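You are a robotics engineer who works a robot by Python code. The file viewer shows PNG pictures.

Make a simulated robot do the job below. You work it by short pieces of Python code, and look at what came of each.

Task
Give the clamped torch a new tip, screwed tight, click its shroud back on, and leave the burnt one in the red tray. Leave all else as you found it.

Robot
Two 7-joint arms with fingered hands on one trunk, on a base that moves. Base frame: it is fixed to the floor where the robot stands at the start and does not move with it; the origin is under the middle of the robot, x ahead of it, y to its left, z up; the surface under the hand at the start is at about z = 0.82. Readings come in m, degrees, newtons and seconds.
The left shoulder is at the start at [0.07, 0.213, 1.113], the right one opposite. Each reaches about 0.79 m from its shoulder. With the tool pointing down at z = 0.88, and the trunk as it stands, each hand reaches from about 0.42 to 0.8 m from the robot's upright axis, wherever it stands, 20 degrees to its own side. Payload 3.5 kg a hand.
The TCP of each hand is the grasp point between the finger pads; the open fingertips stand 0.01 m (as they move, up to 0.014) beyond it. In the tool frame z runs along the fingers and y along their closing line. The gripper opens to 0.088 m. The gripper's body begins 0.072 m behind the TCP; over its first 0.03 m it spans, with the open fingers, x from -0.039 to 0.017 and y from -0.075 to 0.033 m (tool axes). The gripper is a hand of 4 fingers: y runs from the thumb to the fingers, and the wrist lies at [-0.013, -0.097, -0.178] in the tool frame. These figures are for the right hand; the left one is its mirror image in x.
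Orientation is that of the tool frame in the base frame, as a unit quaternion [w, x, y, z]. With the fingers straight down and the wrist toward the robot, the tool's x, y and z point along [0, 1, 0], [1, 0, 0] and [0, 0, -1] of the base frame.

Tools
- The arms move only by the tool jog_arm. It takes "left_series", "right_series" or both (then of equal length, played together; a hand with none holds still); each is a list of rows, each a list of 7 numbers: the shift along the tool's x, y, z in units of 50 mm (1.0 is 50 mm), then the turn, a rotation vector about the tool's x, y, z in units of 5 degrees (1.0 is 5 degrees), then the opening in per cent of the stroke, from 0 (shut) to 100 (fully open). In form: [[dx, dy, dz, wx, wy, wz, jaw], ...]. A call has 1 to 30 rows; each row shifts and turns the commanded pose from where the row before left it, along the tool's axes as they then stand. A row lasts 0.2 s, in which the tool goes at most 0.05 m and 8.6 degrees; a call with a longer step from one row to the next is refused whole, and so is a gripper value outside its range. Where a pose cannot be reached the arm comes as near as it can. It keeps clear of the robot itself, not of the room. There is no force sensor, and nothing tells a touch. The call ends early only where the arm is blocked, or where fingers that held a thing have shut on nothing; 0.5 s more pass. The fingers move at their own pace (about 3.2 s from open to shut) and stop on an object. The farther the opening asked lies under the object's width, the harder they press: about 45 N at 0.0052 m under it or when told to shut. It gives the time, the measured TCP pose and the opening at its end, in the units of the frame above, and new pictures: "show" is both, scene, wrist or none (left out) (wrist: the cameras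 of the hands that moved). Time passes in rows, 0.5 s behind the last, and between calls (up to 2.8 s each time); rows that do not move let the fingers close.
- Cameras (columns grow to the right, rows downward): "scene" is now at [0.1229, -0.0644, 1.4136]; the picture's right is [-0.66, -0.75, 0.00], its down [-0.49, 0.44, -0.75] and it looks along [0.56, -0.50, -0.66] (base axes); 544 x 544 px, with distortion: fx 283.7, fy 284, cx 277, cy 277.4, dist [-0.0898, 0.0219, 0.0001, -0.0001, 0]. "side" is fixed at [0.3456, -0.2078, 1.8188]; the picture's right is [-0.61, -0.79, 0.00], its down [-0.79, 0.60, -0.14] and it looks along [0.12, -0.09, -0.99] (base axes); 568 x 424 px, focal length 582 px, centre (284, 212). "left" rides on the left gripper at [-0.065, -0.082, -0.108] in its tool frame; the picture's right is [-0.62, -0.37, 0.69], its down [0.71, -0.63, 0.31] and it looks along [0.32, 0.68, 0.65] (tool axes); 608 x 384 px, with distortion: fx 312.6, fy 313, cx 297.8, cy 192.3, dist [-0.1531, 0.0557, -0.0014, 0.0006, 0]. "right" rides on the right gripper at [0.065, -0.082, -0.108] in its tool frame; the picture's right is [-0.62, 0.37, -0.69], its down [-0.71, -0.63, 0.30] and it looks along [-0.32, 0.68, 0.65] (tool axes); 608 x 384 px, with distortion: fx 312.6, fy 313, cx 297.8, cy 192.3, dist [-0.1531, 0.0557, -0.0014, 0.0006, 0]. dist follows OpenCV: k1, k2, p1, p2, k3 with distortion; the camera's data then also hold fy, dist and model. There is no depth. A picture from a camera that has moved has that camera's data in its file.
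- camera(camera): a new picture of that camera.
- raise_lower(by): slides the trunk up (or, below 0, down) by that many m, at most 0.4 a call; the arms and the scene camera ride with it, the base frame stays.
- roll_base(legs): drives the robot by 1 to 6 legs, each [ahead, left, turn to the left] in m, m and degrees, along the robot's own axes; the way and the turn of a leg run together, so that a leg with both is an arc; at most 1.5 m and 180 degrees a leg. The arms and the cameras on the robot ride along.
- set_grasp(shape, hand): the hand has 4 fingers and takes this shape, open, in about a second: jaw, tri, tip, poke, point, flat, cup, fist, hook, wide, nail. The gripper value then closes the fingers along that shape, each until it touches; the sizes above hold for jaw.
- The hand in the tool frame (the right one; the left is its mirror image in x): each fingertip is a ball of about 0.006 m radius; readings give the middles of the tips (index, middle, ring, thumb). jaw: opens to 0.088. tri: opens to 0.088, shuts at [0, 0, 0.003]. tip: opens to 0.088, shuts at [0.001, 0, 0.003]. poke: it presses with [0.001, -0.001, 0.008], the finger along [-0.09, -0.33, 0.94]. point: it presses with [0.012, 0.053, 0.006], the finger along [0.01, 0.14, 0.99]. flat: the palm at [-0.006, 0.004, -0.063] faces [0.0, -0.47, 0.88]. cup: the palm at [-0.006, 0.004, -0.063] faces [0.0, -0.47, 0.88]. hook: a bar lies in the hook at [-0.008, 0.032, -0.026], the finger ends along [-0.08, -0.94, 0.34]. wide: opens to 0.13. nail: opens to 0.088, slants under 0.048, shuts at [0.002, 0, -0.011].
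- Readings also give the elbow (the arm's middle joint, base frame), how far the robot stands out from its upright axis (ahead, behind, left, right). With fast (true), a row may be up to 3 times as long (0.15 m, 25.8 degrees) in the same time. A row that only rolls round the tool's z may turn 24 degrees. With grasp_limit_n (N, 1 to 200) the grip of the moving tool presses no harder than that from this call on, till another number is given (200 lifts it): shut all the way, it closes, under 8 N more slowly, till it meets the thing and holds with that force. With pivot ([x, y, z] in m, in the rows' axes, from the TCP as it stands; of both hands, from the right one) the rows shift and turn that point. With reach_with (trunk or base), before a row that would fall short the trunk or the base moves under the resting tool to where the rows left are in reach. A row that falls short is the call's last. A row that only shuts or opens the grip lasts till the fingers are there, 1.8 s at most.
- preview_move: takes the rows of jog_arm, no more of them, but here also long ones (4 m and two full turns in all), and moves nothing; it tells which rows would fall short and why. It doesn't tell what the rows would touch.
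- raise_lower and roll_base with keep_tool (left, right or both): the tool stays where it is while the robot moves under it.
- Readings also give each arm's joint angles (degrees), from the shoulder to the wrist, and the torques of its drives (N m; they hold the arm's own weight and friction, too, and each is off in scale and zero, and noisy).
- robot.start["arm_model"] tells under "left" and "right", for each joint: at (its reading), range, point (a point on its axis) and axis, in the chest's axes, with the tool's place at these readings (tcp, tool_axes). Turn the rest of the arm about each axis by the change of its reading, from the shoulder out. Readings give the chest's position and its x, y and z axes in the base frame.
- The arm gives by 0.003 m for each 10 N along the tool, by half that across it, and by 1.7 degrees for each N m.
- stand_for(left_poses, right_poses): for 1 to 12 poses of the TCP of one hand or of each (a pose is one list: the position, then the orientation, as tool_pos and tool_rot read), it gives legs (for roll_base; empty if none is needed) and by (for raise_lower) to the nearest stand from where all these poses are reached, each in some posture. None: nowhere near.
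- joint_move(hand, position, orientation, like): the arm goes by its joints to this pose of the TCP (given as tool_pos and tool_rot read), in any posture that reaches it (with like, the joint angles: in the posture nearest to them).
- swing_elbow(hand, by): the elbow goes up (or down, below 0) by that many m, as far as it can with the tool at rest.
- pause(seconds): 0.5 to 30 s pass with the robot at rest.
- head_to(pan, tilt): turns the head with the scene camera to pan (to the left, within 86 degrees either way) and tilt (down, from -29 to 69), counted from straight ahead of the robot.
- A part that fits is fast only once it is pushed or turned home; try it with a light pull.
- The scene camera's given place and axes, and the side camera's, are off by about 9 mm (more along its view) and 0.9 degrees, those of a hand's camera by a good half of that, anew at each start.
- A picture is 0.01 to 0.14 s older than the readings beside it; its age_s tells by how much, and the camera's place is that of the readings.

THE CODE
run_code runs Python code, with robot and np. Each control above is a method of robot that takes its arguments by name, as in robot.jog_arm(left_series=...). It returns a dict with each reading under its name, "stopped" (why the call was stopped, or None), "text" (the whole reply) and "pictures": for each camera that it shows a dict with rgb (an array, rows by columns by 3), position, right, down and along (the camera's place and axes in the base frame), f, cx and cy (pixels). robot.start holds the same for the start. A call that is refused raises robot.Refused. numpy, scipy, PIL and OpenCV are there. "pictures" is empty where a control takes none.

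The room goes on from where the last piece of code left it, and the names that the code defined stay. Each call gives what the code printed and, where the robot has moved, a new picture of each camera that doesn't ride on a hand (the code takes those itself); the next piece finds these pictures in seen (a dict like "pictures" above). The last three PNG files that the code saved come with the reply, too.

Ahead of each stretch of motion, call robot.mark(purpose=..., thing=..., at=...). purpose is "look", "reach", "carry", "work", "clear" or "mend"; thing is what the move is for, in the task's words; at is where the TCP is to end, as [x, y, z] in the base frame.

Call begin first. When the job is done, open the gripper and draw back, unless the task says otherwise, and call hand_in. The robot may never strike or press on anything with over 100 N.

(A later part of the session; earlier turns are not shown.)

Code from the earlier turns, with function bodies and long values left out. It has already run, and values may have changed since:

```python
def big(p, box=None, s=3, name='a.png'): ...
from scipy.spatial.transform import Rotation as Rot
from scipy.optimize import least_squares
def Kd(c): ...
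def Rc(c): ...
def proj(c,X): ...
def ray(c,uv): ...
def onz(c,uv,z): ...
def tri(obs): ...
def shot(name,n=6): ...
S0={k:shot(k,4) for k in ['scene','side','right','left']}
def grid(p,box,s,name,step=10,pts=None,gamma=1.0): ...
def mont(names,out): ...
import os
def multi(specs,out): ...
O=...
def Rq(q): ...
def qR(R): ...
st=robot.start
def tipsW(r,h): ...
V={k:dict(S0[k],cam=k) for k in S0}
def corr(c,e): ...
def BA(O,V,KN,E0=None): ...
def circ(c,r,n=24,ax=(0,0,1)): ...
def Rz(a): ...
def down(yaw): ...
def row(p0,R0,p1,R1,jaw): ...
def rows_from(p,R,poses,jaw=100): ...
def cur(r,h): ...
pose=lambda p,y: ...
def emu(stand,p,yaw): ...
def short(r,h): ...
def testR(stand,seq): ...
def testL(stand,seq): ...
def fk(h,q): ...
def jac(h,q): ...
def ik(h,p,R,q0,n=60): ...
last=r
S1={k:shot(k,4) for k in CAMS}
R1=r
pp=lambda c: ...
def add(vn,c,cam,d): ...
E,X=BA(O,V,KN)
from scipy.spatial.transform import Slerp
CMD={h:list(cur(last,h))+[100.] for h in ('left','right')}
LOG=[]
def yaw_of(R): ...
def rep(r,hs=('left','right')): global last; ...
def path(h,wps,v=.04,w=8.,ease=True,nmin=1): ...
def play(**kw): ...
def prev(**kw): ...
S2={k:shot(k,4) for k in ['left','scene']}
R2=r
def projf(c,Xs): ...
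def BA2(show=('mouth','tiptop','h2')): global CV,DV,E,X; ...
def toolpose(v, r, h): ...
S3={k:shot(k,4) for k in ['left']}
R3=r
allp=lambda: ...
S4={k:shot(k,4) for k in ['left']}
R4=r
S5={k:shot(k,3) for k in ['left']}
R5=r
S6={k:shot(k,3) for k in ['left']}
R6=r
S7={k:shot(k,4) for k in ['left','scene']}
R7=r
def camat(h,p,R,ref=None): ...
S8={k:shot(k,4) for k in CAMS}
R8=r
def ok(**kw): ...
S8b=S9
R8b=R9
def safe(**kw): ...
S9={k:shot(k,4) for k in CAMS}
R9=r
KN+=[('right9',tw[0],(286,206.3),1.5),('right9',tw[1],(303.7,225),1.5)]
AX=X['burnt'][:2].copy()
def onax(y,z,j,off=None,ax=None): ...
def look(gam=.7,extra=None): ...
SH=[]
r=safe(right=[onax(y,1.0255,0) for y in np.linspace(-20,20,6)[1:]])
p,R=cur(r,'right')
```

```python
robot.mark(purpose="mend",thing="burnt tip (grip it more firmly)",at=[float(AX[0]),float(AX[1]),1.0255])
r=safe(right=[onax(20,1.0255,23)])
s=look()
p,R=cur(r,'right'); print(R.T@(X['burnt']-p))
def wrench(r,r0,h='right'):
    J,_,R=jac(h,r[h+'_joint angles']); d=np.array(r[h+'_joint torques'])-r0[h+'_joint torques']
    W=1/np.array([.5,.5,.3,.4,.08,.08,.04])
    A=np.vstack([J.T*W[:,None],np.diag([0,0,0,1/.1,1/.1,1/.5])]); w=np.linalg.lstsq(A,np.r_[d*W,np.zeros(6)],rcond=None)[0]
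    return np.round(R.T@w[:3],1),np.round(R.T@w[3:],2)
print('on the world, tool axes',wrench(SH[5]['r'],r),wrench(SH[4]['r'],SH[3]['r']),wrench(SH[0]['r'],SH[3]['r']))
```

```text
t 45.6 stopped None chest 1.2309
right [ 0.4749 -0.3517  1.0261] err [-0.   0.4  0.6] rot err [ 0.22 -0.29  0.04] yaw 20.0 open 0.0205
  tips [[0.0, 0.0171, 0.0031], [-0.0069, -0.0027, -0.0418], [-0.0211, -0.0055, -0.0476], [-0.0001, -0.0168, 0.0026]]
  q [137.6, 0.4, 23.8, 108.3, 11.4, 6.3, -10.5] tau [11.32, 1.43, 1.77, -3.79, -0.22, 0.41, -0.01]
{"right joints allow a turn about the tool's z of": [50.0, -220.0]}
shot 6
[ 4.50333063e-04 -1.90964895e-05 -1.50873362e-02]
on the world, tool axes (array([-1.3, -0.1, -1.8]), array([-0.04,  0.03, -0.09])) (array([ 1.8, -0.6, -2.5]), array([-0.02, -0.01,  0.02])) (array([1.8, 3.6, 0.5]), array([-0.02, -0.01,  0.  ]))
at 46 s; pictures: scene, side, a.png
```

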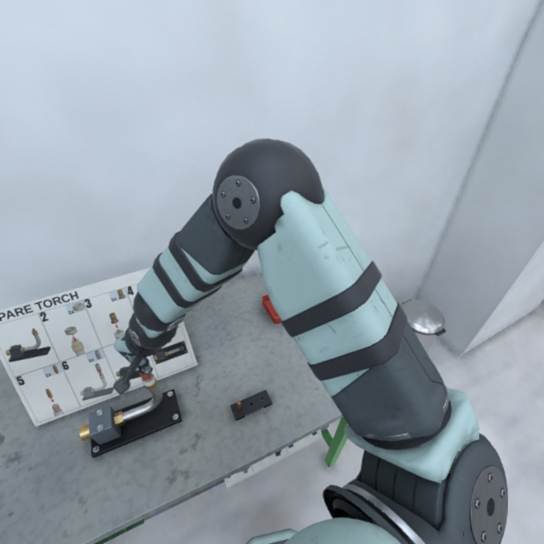

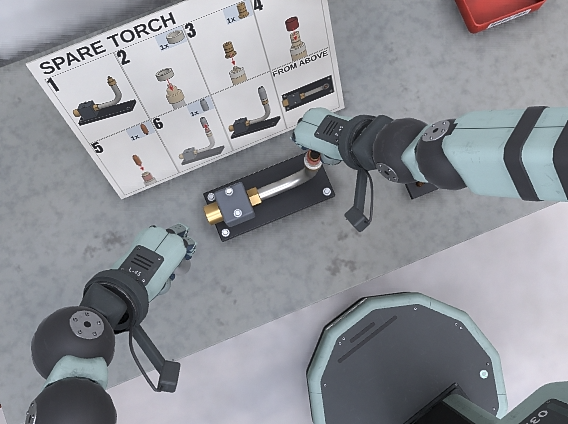

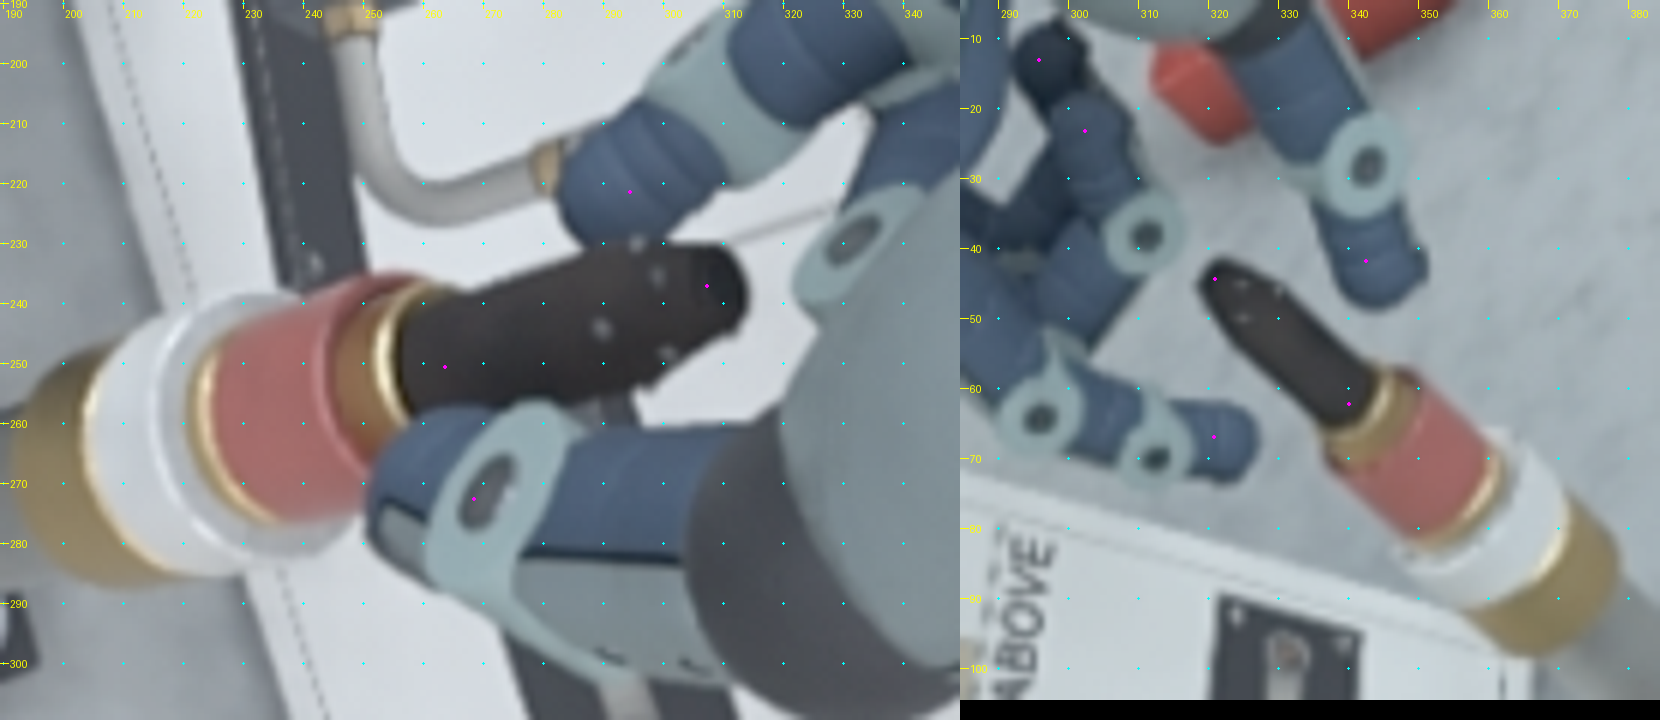

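```python
robot.mark(purpose="work",thing="burnt tip (unscrew it)",at=[float(AX[0]),float(AX[1]),1.0255])
CMD['right'][0]=CMD['right'][0]+down(20)@[.0014,0,0]
r=safe(right=[onax(20,1.0255,20),onax(20,1.0255,18),onax(20,1.0255,0)],grasp_limit_n=45)
s=look(); os.replace('a.png','b.png')
p,R=cur(r,'right'); print(R.T@(X['burnt']-p))
tp=np.array(r['right_fingertips'])
if abs((R.T@(X['burnt']-p))[0]-.0008)<.002 and tp[0,1]-tp[3,1]>.016:
    r=safe(right=[onax(y,1.0255,0) for y in (27,35,43,50)])
    s=look()
    p,R=cur(r,'right'); print(R.T@(X['burnt']-p))
```

```text
t 46.8 stopped None chest 1.2321
right [ 0.4736 -0.3541  1.0246] err [-1.3 -2.  -0.9] rot err [ 0.12 -0.23  0.04] yaw 20.0 open 0.0141
  tips [[0.0012, 0.0109, 0.0008], [-0.0067, -0.004, -0.0458], [-0.0209, -0.0063, -0.051], [-0.0005, -0.0065, -0.0003]]
  q [137.5, 0.6, 23.6, 108.4, 11.2, 6.3, -10.8] tau [12.53, 2.57, 2.38, -5.95, -0.71, 1.55, 0.02]
{"right joints allow a turn about the tool's z of": [50.0, -220.0]}
shot 7
[ 0.00224307  0.00200663 -0.01657755]
t 48.2 stopped None chest 1.2328
right [ 0.4755 -0.3563  1.0241] err [ 0.2 -4.4 -1.4] rot err [-0.12 -0.32 -0.24] yaw 49.8 open 0.0137
  tips [[0.0012, 0.0109, 0.0008], [-0.0069, -0.0016, -0.0493], [-0.0211, -0.0045, -0.0547], [0.0065, -0.0051, -0.0003]]
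  q [133.8, 7.4, 17.8, 101.8, -8.1, -7.2, -43.9] tau [12.69, -0.86, 4.91, -4.73, -2.21, 0.66, 0.15]
{"right joints allow a turn about the tool's z of": [80.0, -190.0]}
shot 8
[ 0.00375561  0.00327274 -0.01710244]
at 48 s; pictures: scene, side, b.png, a.png
```

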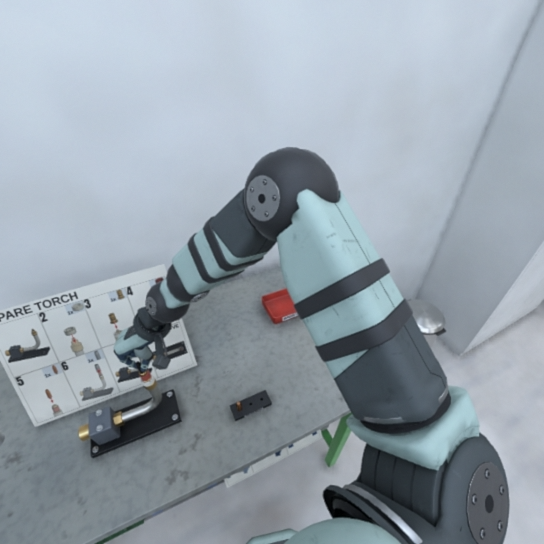

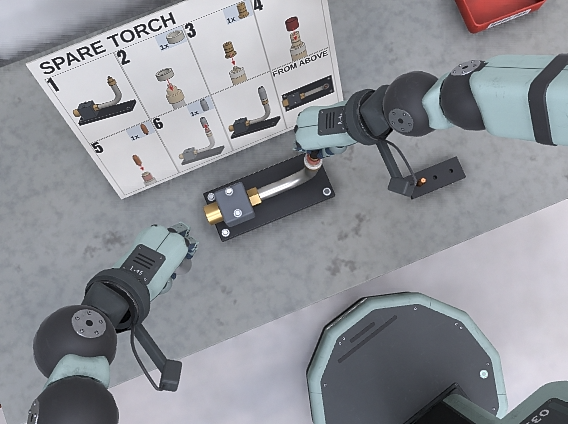

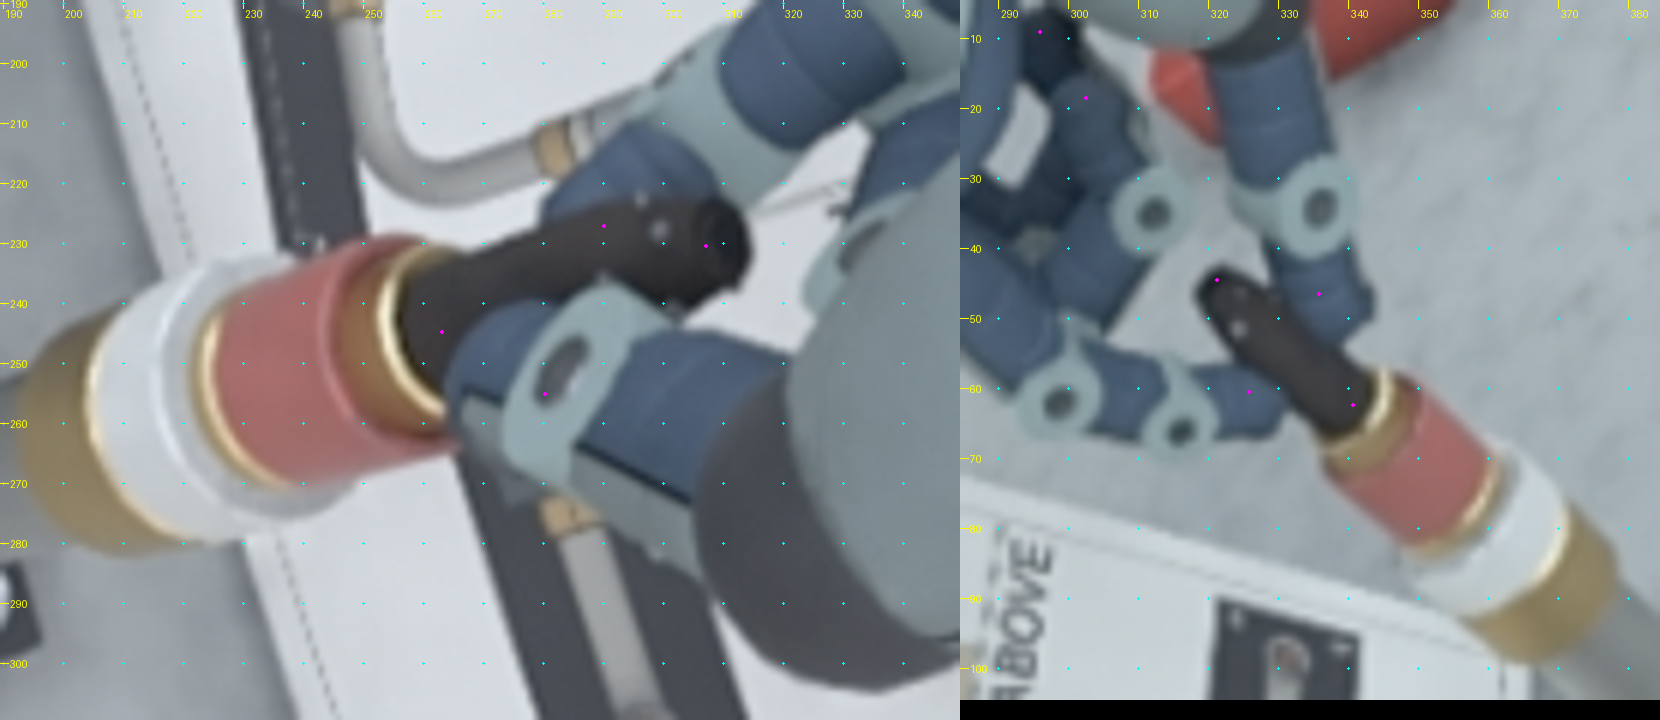

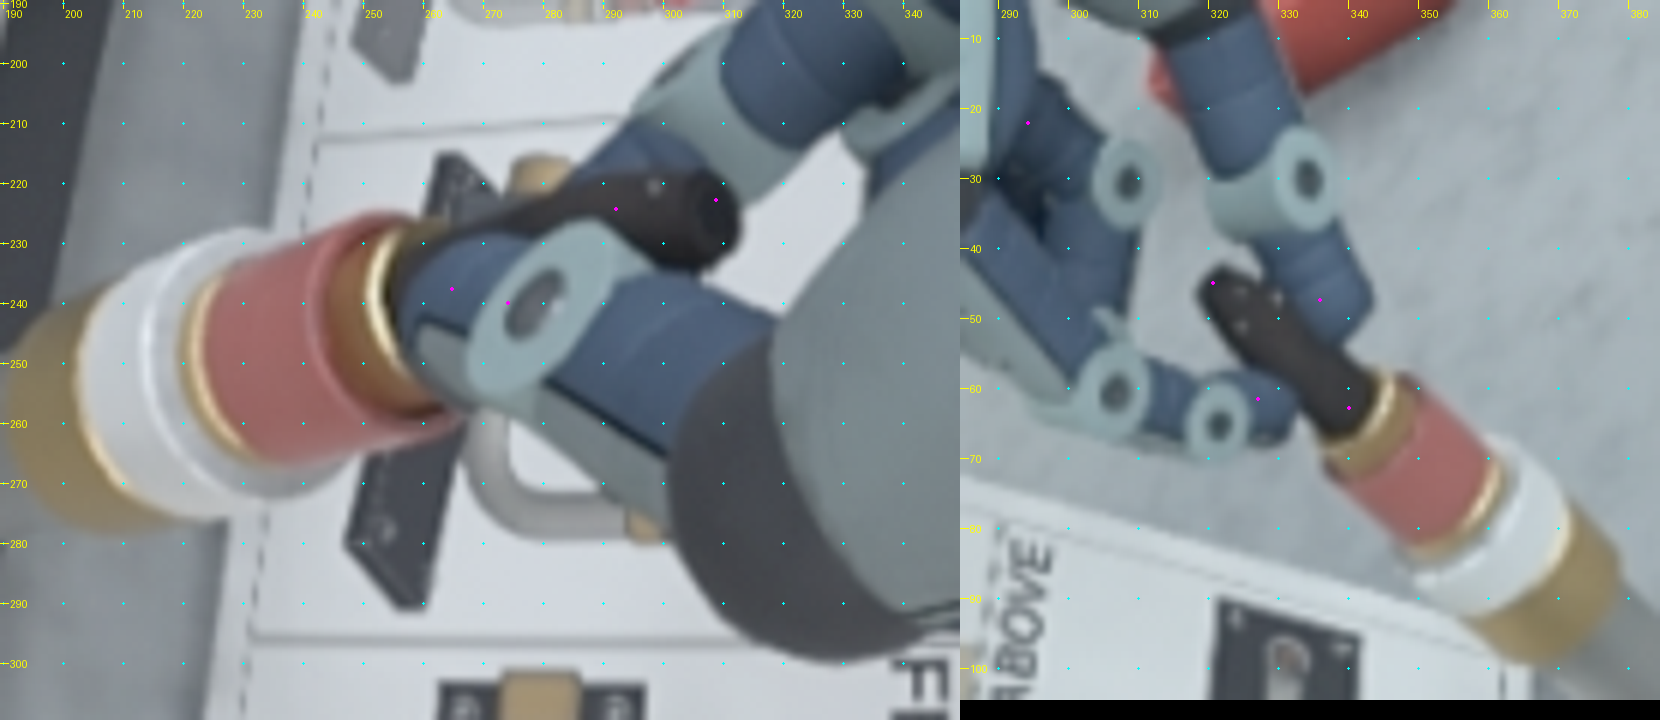

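```python
for i,l in enumerate(LOG): print(i,l['t'],l['right_joint angles'],l['right_joint torques'],l['right_opening'])
def Yg(h,q):
    # gravity regressor: point masses along the arm
    p,R,pts,axs=fk(h,q); sg=1 if h=='right' else -1
    ms=[(3,pts[3]),(4,pts[4]),(5,pts[5]),(6,pts[6]),(7,p+R@[0,-.04,-.1]),(7,p+R@[sg*.065,-.082,-.108]),(7,p)]
    Y=np.zeros((7,len(ms)))
    for k,(n,x) in enumerate(ms):
        for j in range(n): Y[j,k]=np.cross(axs[j],x-pts[j])[2]*9.81
    return Y
free=[('right',st),('right',R1)]+[('right',l) for l in LOG[:11]]+[('right',SH[i]['r']) for i in (2,3,6)]+[('left',st),('left',R1),('left',R2),('left',R3),('left',R7)]+[('left',l) for l in LOG[7:]]
SIG=np.array([.35,.35,.2,.3,.06,.05,.03])
def fitg():
    global GP
    Ys=[Yg(h,l[h+'_joint angles']) for h,l in free]
    def res(p):
        r=[]
        for (h,l),Y in zip(free,Ys):
            o=7 if h=='right' else 21
            r.append(((Y@p[:7])*(1+p[o:o+7])+p[o+7:o+14]-l[h+'_joint torques'])/SIG)
        r+=[p[:7]/3,p[7:14]/.05,p[21:28]/.05,p[14:21]/(SIG*1.5),p[28:35]/(SIG*1.5)]
        return np.concatenate(r)
    s=least_squares(res,np.zeros(35)); GP=s.x; print(np.round(GP,2),np.sqrt(np.mean(s.fun**2)))
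fitg()
def load(l,h='right'):
    o=7 if h=='right' else 21
    d=(np.array(l[h+'_joint torques'])-GP[o+7:o+14])/(1+GP[o:o+7])-Yg(h,l[h+'_joint angles'])@GP[:7]
    J,_,R=jac(h,l[h+'_joint angles'])
    A=np.vstack([J.T/SIG[:,None],np.diag([0,0,0,1/.03,1/.03,1/.5])]); w=np.linalg.lstsq(A,np.r_[d/SIG,np.zeros(6)],rcond=None)[0]
    sd=np.sqrt(np.diag(np.linalg.inv(A.T@A)))
    return 'F tool %s world %s Tz(ccw) %.3f +-%.3f'%(np.round(R.T@w[:3],1),np.round(w[:3],1),w[5],sd[5])
for i,s in enumerate(SH): print(i,load(s['r']))
for l in (R3,R4,R5,R6,R7): print(load(l,'left'))
```

```text
0 6.2 [158.2, -5.2, -83.4, 119.3, -70.8, -25.1, -26.6] [5.4, -4.84, -2.28, -4.42, -0.42, 0.38, -0.01] 0.0879
1 8.5 [158.2, -5.1, -83.4, 119.2, -70.8, -25.1, -26.5] [5.38, -4.78, -2.26, -4.36, -0.42, 0.4, 0.02] 0.0879
2 9.8 [158.2, -5.1, -83.5, 119.3, -70.8, -25.1, -26.6] [5.51, -5.13, -2.19, -4.41, -0.42, 0.41, 0.02] 0.0879
3 11.9 [158.2, -5.1, -83.4, 119.2, -70.8, -25.1, -26.6] [4.89, -4.56, -2.2, -4.45, -0.41, 0.41, 0.0] 0.0879
4 14.1 [158.2, -5.1, -83.5, 119.3, -70.8, -25.1, -26.6] [5.3, -4.78, -2.34, -4.37, -0.43, 0.4, -0.02] 0.0879
5 15.4 [158.2, -5.1, -83.4, 119.3, -70.8, -25.1, -26.6] [4.87, -4.34, -2.24, -4.53, -0.43, 0.38, 0.02] 0.0879
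6 16.8 [158.2, -5.1, -83.4, 119.2, -70.8, -25.1, -26.6] [5.1, -4.55, -2.29, -4.4, -0.43, 0.39, 0.0] 0.0879
7 19.5 [158.2, -5.0, -83.4, 119.2, -70.8, -25.1, -26.6] [5.4, -4.84, -2.3, -4.38, -0.42, 0.37, -0.02] 0.0879
8 20.4 [158.2, -5.0, -83.4, 119.2, -70.8, -25.1, -26.6] [5.32, -4.63, -2.32, -4.37, -0.42, 0.37, -0.01] 0.0863
9 22.8 [168.3, -19.8, -44.2, 128.0, -41.0, -14.1, -4.1] [5.63, 0.33, -2.31, -5.08, -0.19, 0.49, 0.03] 0.0515
10 26.1 [143.3, -14.0, 30.2, 102.4, 35.8, -10.1, 34.6] [10.9, 4.95, 0.28, -4.1, 0.41, 0.36, -0.01] 0.0274
11 29.0 [136.7, -13.4, 31.4, 102.5, 39.1, -3.9, 35.4] [11.83, 4.13, 0.75, -4.84, 0.57, 1.04, 0.09] 0.0018
12 30.7 [136.7, 2.6, 20.9, 107.5, 3.7, 3.7, -21.9] [13.71, 2.26, 2.91, -7.24, -1.12, 1.99, -0.03] 0.0008
13 33.2 [142.5, -10.6, 30.3, 105.2, 33.1, -4.1, 27.2] [11.08, 3.46, 0.86, -4.14, 0.32, 0.35, -0.05] 0.0303
14 34.1 [142.5, -10.6, 30.3, 105.2, 33.1, -4.0, 27.0] [10.63, 4.23, 0.75, -4.04, 0.35, 0.39, 0.0] 0.0773
15 40.4 [136.7, -12.9, 31.9, 102.2, 40.0, -4.1, 34.8] [11.44, 3.91, 1.02, -3.51, 0.45, 0.36, 0.01] 0.0205
16 42.6 [136.5, -13.2, 31.9, 102.0, 40.1, -4.1, 34.9] [12.59, 3.59, 1.94, -4.41, 0.19, 0.72, 0.09] 0.0055
17 44.1 [137.5, 0.3, 23.9, 108.2, 11.4, 6.4, -10.4] [12.51, 1.75, 1.06, -3.91, -0.07, 0.66, -0.09] 0.005
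18 45.6 [137.6, 0.4, 23.8, 108.3, 11.4, 6.3, -10.5] [11.32, 1.43, 1.77, -3.79, -0.22, 0.41, -0.01] 0.0205
19 46.8 [137.5, 0.6, 23.6, 108.4, 11.2, 6.3, -10.8] [12.53, 2.57, 2.38, -5.95, -0.71, 1.55, 0.02] 0.0141
20 48.2 [133.8, 7.4, 17.8, 101.8, -8.1, -7.2, -43.9] [12.69, -0.86, 4.91, -4.73, -2.21, 0.66, 0.15] 0.0137
[ 2.47  0.93  0.41  0.38  0.4  -0.06  0.07 -0.08  0.03 -0.01  0.01 -0.03
  0.01 -0.   -0.44 -0.18 -0.01 -0.03 -0.05  0.02 -0.    0.01  0.05 -0.02
 -0.    0.03  0.01  0.    0.3  -0.14  0.09 -0.07 -0.11  0.07  0.03] 0.6451316060875788
0 F tool [ 1.7  3.1 -0.1] world [3.5 0.6 0.1] Tz(ccw) -0.002 +-0.039
1 F tool [-0.6  8.8 -1. ] world [7.9 3.8 1. ] Tz(ccw) 0.145 +-0.040
2 F tool [0.  0.2 0.4] world [ 0.2 -0.  -0.4] Tz(ccw) 0.003 +-0.040
3 F tool [-0.  -0.3 -0.3] world [-0.3  0.1  0.3] Tz(ccw) -0.006 +-0.039
4 F tool [ 1.8 -1.  -3.1] world [-0.3  2.1  3.1] Tz(ccw) -0.019 +-0.039
5 F tool [-1.2  0.6 -0.8] world [ 1.  -0.9  0.8] Tz(ccw) 0.097 +-0.041
6 F tool [0.1 0.6 1.2] world [ 0.6  0.3 -1.2] Tz(ccw) 0.016 +-0.041
7 F tool [0.7 6.8 0.6] world [ 6.1  3.  -0.6] Tz(ccw) 0.088 +-0.041
8 F tool [ 3.1  5.9 -0.2] world [1.5 6.5 0.2] Tz(ccw) 0.021 +-0.039
F tool [-0.2  0.8  1.3] world [ 0.7 -0.4 -1.3] Tz(ccw) 0.011 +-0.040
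F tool [0.4 2.  0.2] world [ 2.  -0.3 -0.2] Tz(ccw) -0.028 +-0.040
F tool [0.1 0.6 1.2] world [ 0.6 -0.1 -1.2] Tz(ccw) -0.006 +-0.040
F tool [-0.1  0.4  0.4] world [ 0.3 -0.2 -0.4] Tz(ccw) -0.011 +-0.040
F tool [ 0.2 -0.  -0.5] world [0.  0.2 0.5] Tz(ccw) -0.028 +-0.040
at 48 s; pictures: none, as the robot has not moved
```

```python
def totool(s,x):
    p,R=cur(s['r'],'right'); return np.round(R.T@(x-p)*1000,1)
def st2(s,a,b): return tri([(corr(s['right'],E['right']),np.array(a)),(corr(s['left'],E['left']),np.array(b))])[0]
def onx(s,uv,x0):
    c=corr(s['left'],E['left']);p,R=cur(s['r'],'right');o=R.T@(c['position']-p);v=R.T@ray(c,uv);return np.round((o+v*(x0-o[0])/v[0])*1000,1)
s=SH[0]; print('tri DIP',totool(s,st2(s,(284.5,199),(317,64.5))),'IP',totool(s,st2(s,(279,254),(336.5,45.3))),'PIP',onx(s,(298.7,56.5),.016))
s=SH[7]; print('tip45 IP',totool(s,st2(s,(283,251.5),(336,34))),'DIP',onx(s,(316,66),.009),'PIP',onx(s,(298.7,62),.012))
s=SH[6]; print('tip open IP',totool(s,st2(s,(270.5,271.5),(342.7,28.3))),'DIP',onx(s,(312.5,70),.008),'PIP',onx(s,(296,64.3),.012),'midDIP',totool(s,st2(s,(332,229.5),(311,38))))
def side(az,tilt=0):
    # tool z points to azimuth az, tilted down by tilt; tool y level
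    a=np.radians(az);t=np.radians(tilt); z=np.array([np.cos(a)*np.cos(t),np.sin(a)*np.cos(t),-np.sin(t)]); y=np.array([np.sin(a),-np.cos(a),0]); return np.c_[np.cross(y,z),y,z]
ch=np.array(last['chest position'])
for tilt in (0,30):
    q=last['right_joint angles']
    for tt in np.linspace(90,tilt,6): q,e=ik('right',np.r_[AX,1.022]-ch,side(110,tt),q)
    q0=q
    for rng in (range(110,200,20),range(90,-60,-20)):
        q=q0
        for az in rng:
            q,e=ik('right',np.r_[AX,1.022]-ch,side(az,tilt),q); print(tilt,az,np.round(q),round(e,4),np.round(fk('right',q)[2][3]+ch,2),np.round(fk('right',q)[2][5]+ch,2))
```

```text
tri DIP [17.4 10.9 -9.9] IP [  9.  -17.  -14.6] PIP [ 16.  20. -28.]
tip45 IP [  7.8 -15.  -15. ] DIP [ 9.  21.  -8.6] PIP [ 12.   28.6 -28.4]
tip open IP [  8.4 -25.5 -13. ] DIP [ 8.  24.3 -6.9] PIP [ 12.   29.8 -28. ] midDIP [ -0.9   2.  -27.5]
0 110 [ 72.  42.  66.  77. -34. -37.  -6.] 0.0 [ 0.23 -0.68  1.15] [ 0.44 -0.55  1.01]
0 130 [ 67.  28.  76.  47. -34. -71.   3.] 0.0 [ 0.26 -0.62  1.12] [ 0.51 -0.55  1.01]
0 150 [  68.    2.   81.    2.    1. -112.  -24.] 0.0564 [ 0.28 -0.49  1.12] [ 0.56 -0.52  1.01]
0 170 [  74.    2.   76.    2.    8. -112.  -32.] 0.1923 [ 0.29 -0.49  1.15] [ 0.58 -0.52  1.06]
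0 190 [  79.    2.   76.    2.    8. -112.  -32.] 0.2913 [ 0.3  -0.49  1.17] [ 0.59 -0.52  1.11]
0 90 [ 71.  48.  65.  96. -36.  -8. -16.] 0.0 [ 0.21 -0.71  1.15] [ 0.38 -0.53  1.01]
0 70 [ 63.  47.  69. 108. -46.  19. -31.] 0.0 [ 0.2  -0.71  1.12] [ 0.32 -0.49  1.01]
0 50 [ 41.  37.  90. 112. -63.  33. -61.] 0.0 [ 0.18 -0.66  1.04] [ 0.29 -0.43  1.01]
0 30 [ 16.  11. 118. 107. -71.  23. -97.] 0.0 [ 0.11 -0.54  0.95] [ 0.27 -0.36  1.01]
0 10 [  11.  -12.  130.   93.  -79.    5. -109.] 0.0 [ 0.08 -0.42  0.96] [ 0.28 -0.29  1.01]
0 -10 [  17.  -23.  144.   68.  -84.  -14. -102.] 0.0617 [ 0.11 -0.38  0.99] [ 0.33 -0.28  0.97]
0 -30 [   3.  -23.  147.   60.  -74.  -54. -100.] 0.2079 [ 0.05 -0.38  0.97] [ 0.26 -0.28  0.87]
0 -50 [ -21.  -23.  147.   59.  -30.  -97. -111.] 0.419 [-0.06 -0.38  0.98] [ 0.1  -0.23  0.79]
30 110 [ 95.  45.  56.  93.  -6. -21. -26.] 0.0 [ 0.24 -0.7   1.24] [ 0.44 -0.54  1.1 ]
30 130 [ 93.  35.  56.  72.  -8. -50. -28.] 0.0 [ 0.27 -0.66  1.23] [ 0.5  -0.54  1.1 ]
30 150 [ 86.  19.  59.  42.  -8. -81. -33.] 0.0 [ 0.3  -0.58  1.2 ] [ 0.56 -0.52  1.1 ]
30 170 [  86.    1.   61.   19.   -6. -104.  -40.] 0.1272 [ 0.3  -0.49  1.2 ] [ 0.59 -0.43  1.15]
30 190 [  86.    1.   66.   19.   -6. -104.  -40.] 0.1225 [ 0.3  -0.49  1.2 ] [ 0.59 -0.43  1.16]
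30 90 [ 95.  50.  57. 109.  -6.   9. -22.] 0.0 [ 0.22 -0.72  1.24] [ 0.38 -0.51  1.1 ]
30 70 [ 93.  48.  58. 119.  -7.  40. -15.] 0.0 [ 0.23 -0.71  1.23] [ 0.33 -0.47  1.1 ]
30 50 [ 87.  40.  69. 123.  13.  70.   7.] 0.0 [ 0.25 -0.68  1.21] [ 0.3  -0.41  1.1 ]
30 30 [ 63.  32.  93. 119.  10.  98.  -7.] 0.0 [ 0.25 -0.64  1.12] [ 0.29 -0.35  1.1 ]
30 10 [ 65.  19.  89. 109.  -4. 115.  -9.] 0.0155 [ 0.27 -0.58  1.11] [ 0.3  -0.28  1.1 ]
30 -10 [ 63.   7.  95.  94.  -3. 115.  -4.] 0.0913 [ 0.28 -0.51  1.1 ] [ 0.33 -0.22  1.1 ]
30 -30 [ 62.  -5. 101.  74.  -3. 115.   2.] 0.1369 [ 0.27 -0.45  1.1 ] [ 0.37 -0.17  1.11]
30 -50 [ 67. -20.  98.  39. -19. 115.  -5.] 0.1344 [ 0.26 -0.38  1.14] [ 0.44 -0.15  1.11]
at 48 s; pictures: none, as the robot has not moved
```

```python
SOFF=np.array([0,0,.002])
def sax(az,z,j,tilt=0,back=0,off=None):
    R=side(az,tilt); off=SOFF if off is None else np.array(off); return (np.r_[AX,z]-R@(off+[0,0,back]),R,j)
sv=list(CMD['right'])
pre=[onax(50,1.0255,25),onax(50,1.036,28),onax(50,1.052,30),onax(50,1.06,30)]
for az in (30,40,50,60,70):
    CMD['right']=list(pre[-1]); pr=path('right',[sax(az,1.04,36,back=.04)],w=8.4); CMD['right']=list(sv)
    print(az,len(pr),ok(right=pre+pr+[sax(a,1.0235,30) for a in range(az,150,15)][:30-4-len(pr)]))
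```

```text
30 17 (True, 'every row is in reach')
40 16 (True, 'every row is in reach')
50 16 (True, 'every row is in reach')
60 15 (True, 'every row is in reach')
70 14 (True, 'every row is in reach')
at 48 s; pictures: scene, side
```

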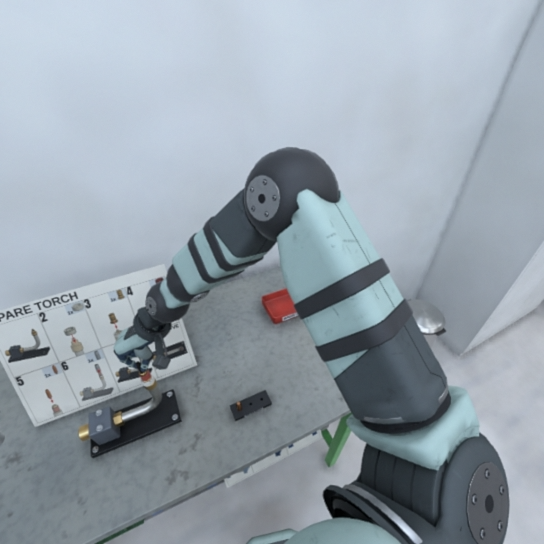

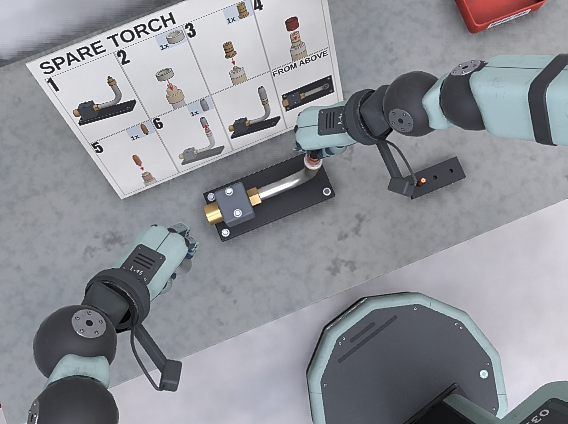

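```python
robot.mark(purpose="mend",thing="burnt tip (grip it from the side for more torque)",at=[float(AX[0]),float(AX[1]),1.0235])
CMD['right'][0]=CMD['right'][0]-down(50)@[.0007,0,0]
r=safe(right=[onax(50,1.0255,25),onax(50,1.036,28),onax(48,1.052,32),onax(46,1.062,36)])
r=robot.set_grasp(shape='tri',hand='right'); CMD['right'][2]=100
end=sax(45,1.0245,32,back=.024)
Rm=Slerp([0,1],Rot.from_matrix([CMD['right'][1],end[1]]))
pr=path('right',[(sax(45,1.062,0,back=.038)[0],Rm(.45).as_matrix(),55),(sax(45,1.035,0,back=.04)[0],Rm(.85).as_matrix(),36),end],w=8.4)
tips=np.array([[.007,1,.003],[-.007,1,.003],[0,-1,.002]]);dm=[]
for p,R,j in pr:
    t=(tips*[1,.006+.044*min(j+15,100)/100,1])@R.T+p
    dm.append(np.min(np.hypot(np.linalg.norm(t[:,:2]-AX,axis=1),np.maximum(t[:,2]-1.036,0))))
print(np.round(np.array(dm)*1000)); assert min(dm)>.018
r=safe(right=pr)
s=look(); big(s['right'],None,2,'b.png')
p,R=cur(r,'right'); print(R.T@(X['burnt']-p)); print(load(r))
```

```text
t 49.9 stopped None chest 1.2322
right [ 0.4753 -0.3504  1.0605] err [ 0.1  1.5 -1.5] rot err [-0.13 -0.32 -0.16] yaw 45.8 open 0.031
  tips [[0.0007, 0.0233, 0.0026], [-0.0075, -0.0032, -0.0405], [-0.0218, -0.0061, -0.0467], [0.0012, -0.0215, 0.0034]]
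  q [139.6, 7.1, 19.2, 103.2, -5.4, -9.3, -38.0] tau [11.78, 0.43, 2.03, -3.95, -0.54, 0.36, -0.03]
{"right joints allow a turn about the tool's z of": [70.0, -190.0]}
[52. 47. 43. 40. 40. 41. 43. 44. 44. 43. 42. 42. 42. 42. 37. 35.]
t 54.5 stopped None chest 1.2323
right [ 0.457  -0.3699  1.0234] err [ 0.7 -0.2 -1.1] rot err [ 0.2  -0.27 -0.21] yaw -45.2 open 0.0267
  tips [[0.0082, 0.02, 0.0032], [-0.0067, 0.0195, 0.0052], [-0.0218, -0.0061, -0.0467], [-0.0003, -0.0205, 0.0033]]
  q [48.6, 35.0, 73.9, 114.6, -83.8, 37.9, -68.7] tau [8.94, 0.65, 3.98, 2.71, -0.41, -0.61, -0.01]
{"right joints allow a turn about the tool's z of": [30.0, -180.0]}
shot 9
[ 0.0176404  -0.00072078  0.02570445]
F tool [-0.4 -0.3  0.3] world [-0.   0.4 -0.4] Tz(ccw) 0.043 +-0.276
at 54 s; pictures: scene, side, a.png, b.png
```

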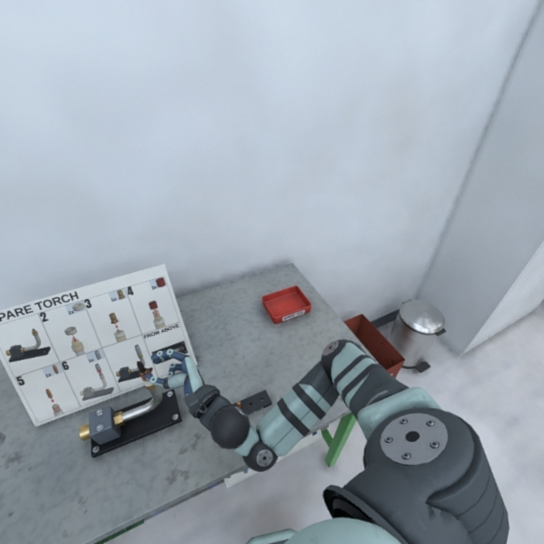

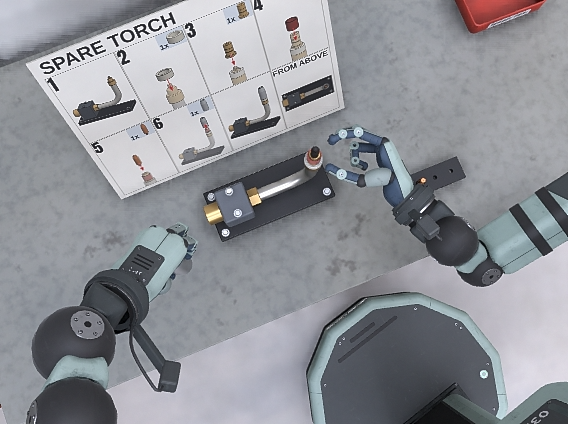

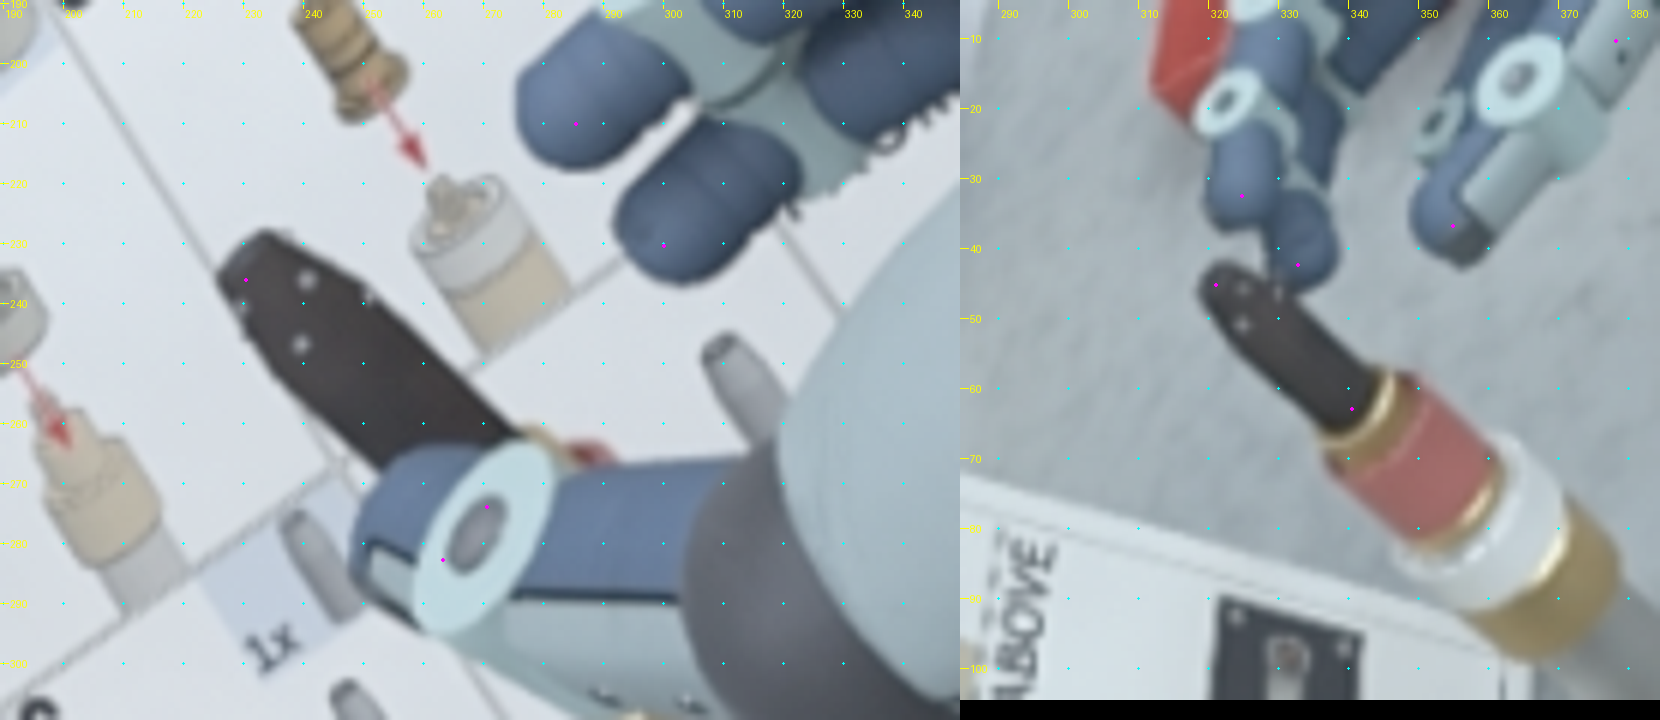

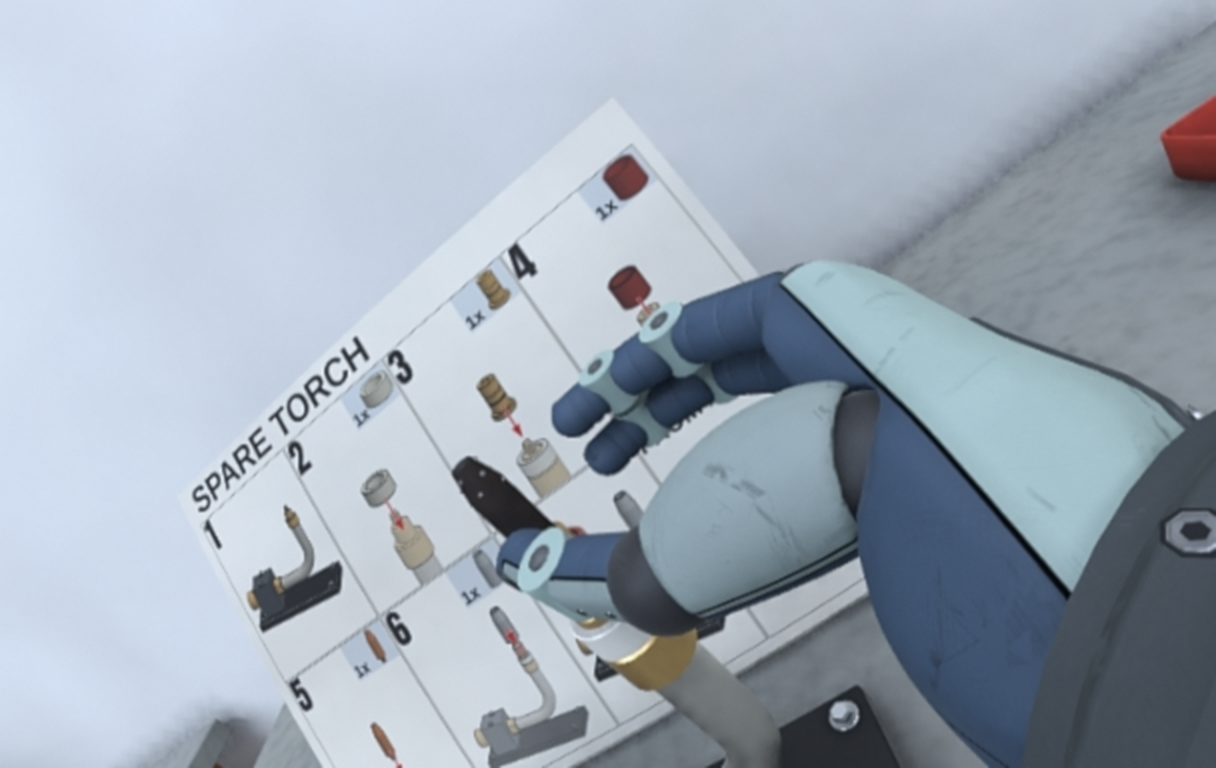

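```python
def camtool(c,r,h):
    p,R=cur(r,h); return R.T@(c['position']-p), Rc(c)@R
A=[camtool(s['right'],s['r'],'right') for s in SH]+[camtool(S0['right'],st,'right'),camtool(S1['right'],R1,'right'),camtool(S9['right'],R9,'right')]
print(np.round(np.array([a[0] for a in A])*1000,1))
print(np.round(np.degrees([Rot.from_matrix(a[1]@A[0][1].T).as_rotvec() for a in A]),2))
for i in range(3): print(robot.camera(camera='right')['pictures']['right']['position'])
sd=shot('side',4); cs=dict(CV['side'],rgb=sd['rgb'])
grid(cs,(295,115,385,195),10,'a.png',pts=proj(cs,np.vstack([X['burnt'],tipsW(last,'right')])))
```

```text
[[  64.8  -81.2 -107.5]
 [  66.3  -81.5 -108.4]
 [  64.6  -82.8 -109.4]
 [  63.8  -82.  -108.3]
 [  64.2  -81.4 -108.7]
 [  63.1  -81.2 -106.4]
 [  65.4  -82.4 -107.8]
 [  64.5  -81.7 -108.1]
 [  64.8  -84.3 -108.2]
 [  65.9  -81.4 -108.9]
 [  64.5  -82.1 -107.2]
 [  65.3  -81.9 -107.5]
 [  64.2  -81.6 -107. ]]
[[ 0.    0.    0.  ]
 [-0.07 -0.13  0.12]
 [-0.17  0.16  0.11]
 [ 0.07  0.11  0.14]
 [ 0.01  0.13  0.11]
 [ 0.14  0.05  0.18]
 [ 0.03 -0.01  0.17]
 [ 0.05  0.08  0.09]
 [-0.04  0.07  0.11]
 [-0.04  0.07  0.03]
 [-0.08 -0.07  0.15]
 [-0.05 -0.04  0.12]
 [ 0.02 -0.02  0.02]]
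[ 0.3221 -0.3891  1.0886]
[ 0.3221 -0.3891  1.0886]
[ 0.3221 -0.3891  1.0886]
at 54 s; pictures: a.png
```

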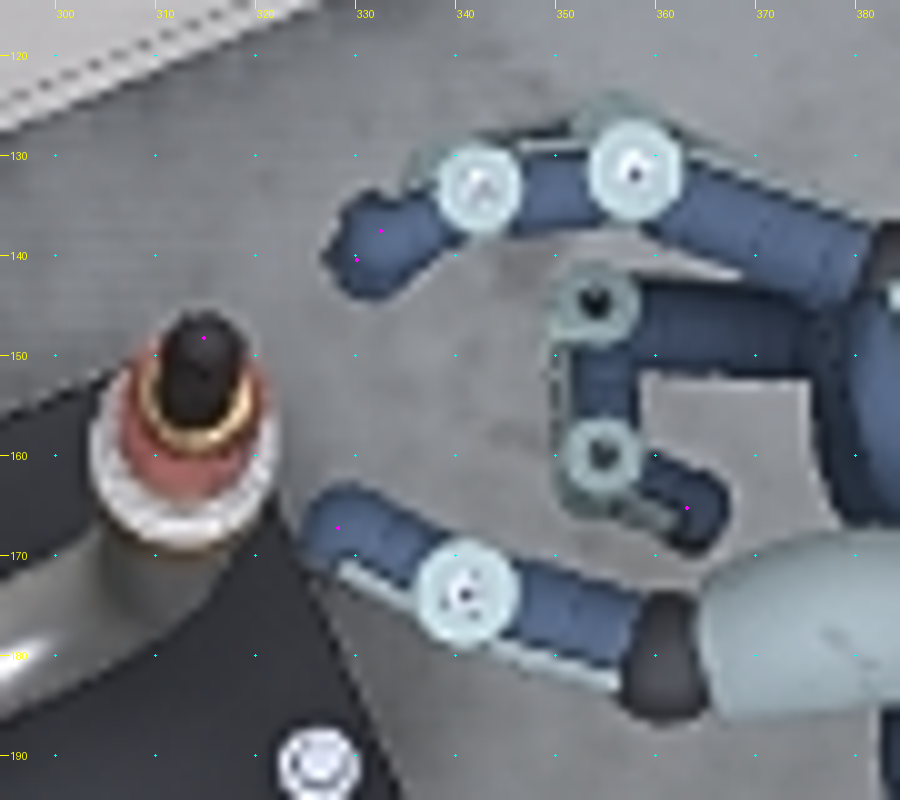

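```python
MT={}
MT['right']=(np.array([.0649,-.082,-.108]),Rot.from_matrix([a[1] for a in A]).mean().as_matrix())
AL=[camtool(s['left'],s['r'],'left') for s in SH]+[camtool(a['left'],b,'left') for a,b in [(S0,st),(S1,R1),(S2,R2),(S3,R3),(S4,R4),(S5,R5),(S6,R6),(S7,R7),(S8,R8)]]
MT['left']=(np.array([-.0649,-.082,-.108]),Rot.from_matrix([a[1] for a in AL]).mean().as_matrix())
def fuse(c,r,h):
    p,R=cur(r,h); R2=Rc(c).T@MT[h][1]; Rf=Rot.from_matrix([R,R2]).mean(weights=[1,2]).as_matrix()
    pf=(p+c['position']-Rf@MT[h][0])/2
    c2=dict(c); c2['position']=pf+Rf@MT[h][0]; c2['right'],c2['down'],c2['along']=MT[h][1]@Rf.T; c2['tool']=(pf,Rf); c2['cam']=h
    return c2
for v,(S_,r_) in {'right':(S0,st),'left':(S0,st),'left1':(S1,R1),'right1':(S1,R1),'left2':(S2,R2),'left8':(S8b,R8b),'right8':(S8b,R8b),'right9':(S9,R9)}.items():
    h=V[v]['cam']; V[v]=fuse(S_[h],r_,h)
    p,R=cur(r_,h); pf,Rf=V[v]['tool']
    KN=[(a,pf+Rf@R.T@(x-p) if a==v else x,uv,s_) for a,x,uv,s_ in KN]
add('rightS9',fuse(SH[9]['right'],SH[9]['r'],'right'),'right',{'burnt':(230.4,233.7),'cTR':(306.3,48.3),'cTL':(89,247.3),'D':(422,357.5)})
add('rightS2',fuse(SH[2]['right'],SH[2]['r'],'right'),'right',{'B':(127.7,326.2),'F':(58.2,147.7),'E':(11.5,174),'cBR':(247,285.4)})
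def addtips(v,r,h,d):
    pf,Rf=V[v]['tool']
    for i,uv in d.items(): KN.append((v,pf+Rf@np.array(r[h+'_fingertips'][i]),uv,1.5))
addtips('rightS9',SH[9]['r'],'right',{0:(286,206.5),1:(303.5,225)})
addtips('right8',R8b,'right',{0:(295.5,191),1:(312.5,208.5)})
BA2(('mouth','burnt','tiptop','h2','h3','cBL'))
for k in O:
    e=[np.linalg.norm(proj(CV[v],X[k])[0]-uv) for v,uv in O[k].items()]
    if max(e)>.7: print(k,dict(zip(O[k],np.round(e,1))))
def cam_tool(h):
    c=dict(V[h]); c['position']=MT[h][0]; c['right'],c['down'],c['along']=MT[h][1]; return corr(c,E[h])
def tool_of(c,h):
    ct=cam_tool(h); R=Rc(c).T@Rc(ct); return c['position']-R@ct['position'],R
p,R=tool_of(CV['rightS9'],'right'); print(p,R.T@(X['burnt']-p),p-CMD['right'][0],np.degrees(Rot.from_matrix(R@CMD['right'][1].T).as_rotvec()))
```

```text
rms 0.538681469789712 2.5797181792895763
scene [ 3.9  1.5 -4.7] [-0.43  0.27  0.3 ] sd [1.4 1.3 1. ]
side [-3.2  3.7  1.7] [0.58 0.24 0.01] sd [1.7 1.6 1.4]
right [ 0.9  3.2 -3.3] [-0.14 -0.39 -0.63] sd [0.3 0.3 0.7]
left [ 0.2  0.7 10.2] [-0.25  0.07 -0.43] sd [0.4 0.4 0.7]
 view left8 [0.4 0.3 0.1] [ 0.06 -0.    0.07]
 view right8 [ 0.4  0.8 -0.2] [-0.04  0.03 -0.02]
 view right9 [ 0.4 -0.3  0.2] [ 0.02 -0.02  0.03]
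 view rightS9 [-0.7 -0.4  0. ] [ 0.   -0.   -0.02]
 view rightS2 [ 0.4 -0.1 -0.4] [-0.01 -0.   -0.01]
mouth [ 0.4746 -0.3515  1.0451] [0.5 0.3 0.6]
tiptop [ 0.3526 -0.495   0.863 ] [0.6 0.5 0.9]
h2 [ 0.3446 -0.5238  0.8305] [0.7 0.6 1. ]
h3 [ 0.3366 -0.5528  0.8306] [0.7 0.6 1.1]
cBL [ 0.6442 -0.0723  0.823 ] [0.9 0.7 1. ]
burnt [ 0.4746 -0.3515  1.0409] [0.5 0.3 0.5]
[ 0.45621951 -0.37085891  1.02396842] [ 0.01670677 -0.00080368  0.02682822] [-4.67682737e-05 -1.13373933e-03 -5.31581366e-04] [ 0.26096469 -0.29595273 -0.22546384]
at 54 s; pictures: none, as the robot has not moved
```

```python
AX=X['burnt'][:2].copy()
CMD['right'][0]=p; CMD['right'][1]=Slerp([0,1],Rot.from_matrix([CMD['right'][1],R]))(.6).as_matrix()
def look(gam=.7):
    s={k:shot(k,3) for k in ('left','right','side')}
    for h in('left','right'): s[h]=fuse(s[h],last,h)
    c=corr(s['right'],E['right']);c2=corr(s['left'],E['left']); cs=dict(CV['side'],rgb=s['side']['rgb'])
    pf,Rf=s['right']['tool']
    pts=np.vstack([[np.r_[AX,z] for z in (1.009,1.041)],np.array(last['right_fingertips'])@Rf.T+pf])
    multi([(c,(215,180,345,300),5,dict(pts=proj(c,pts),gamma=gam)),(c2,(300,20,375,100),7,dict(pts=proj(c2,pts),gamma=gam)),(cs,(295,120,355,190),8,dict(pts=proj(cs,pts),gamma=gam))],'a.png')
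    s['r']=last; s['cmd']=[np.copy(x) for x in CMD['right']]; SH.append(s); print('shot',len(SH)-1,'top in tool',np.round(Rf.T@(X['burnt']-pf)*1000,1),load(last)); return s
robot.mark(purpose="reach",thing="burnt tip",at=[float(v) for v in sax(45,1.0238,0)[0]])
r=safe(right=[sax(45,1.0238,j,back=b) for j,b in [(30,.019),(27,.011),(24,.004),(22,0),(22,0),(0,0)]],grasp_limit_n=35)
s=look()
```

```text
t 56.9 stopped None chest 1.2317
right [ 0.4758 -0.3505  1.0236] err [ 2.6  2.4 -0.2] rot err [-0.32  0.13 -0.03] yaw -45.0 open 0.0044
  tips [[0.0067, 0.0079, 0.0026], [-0.0073, 0.009, 0.0025], [-0.0204, -0.0049, -0.0497], [-0.0005, -0.0078, 0.0022]]
  q [44.4, 32.2, 83.0, 110.9, -76.0, 38.2, -68.6] tau [8.22, 1.39, 4.39, 2.88, -0.97, -0.54, -0.04]
{"right joints allow a turn about the tool's z of": [30.0, -190.0]}
shot 10 top in tool [17.2  0.6 -1.7] F tool [-0.1 -0.6 -3.6] world [-3.  -2.1 -0.1] Tz(ccw) -0.176 +-0.270
at 57 s; pictures: scene, side, a.png
```

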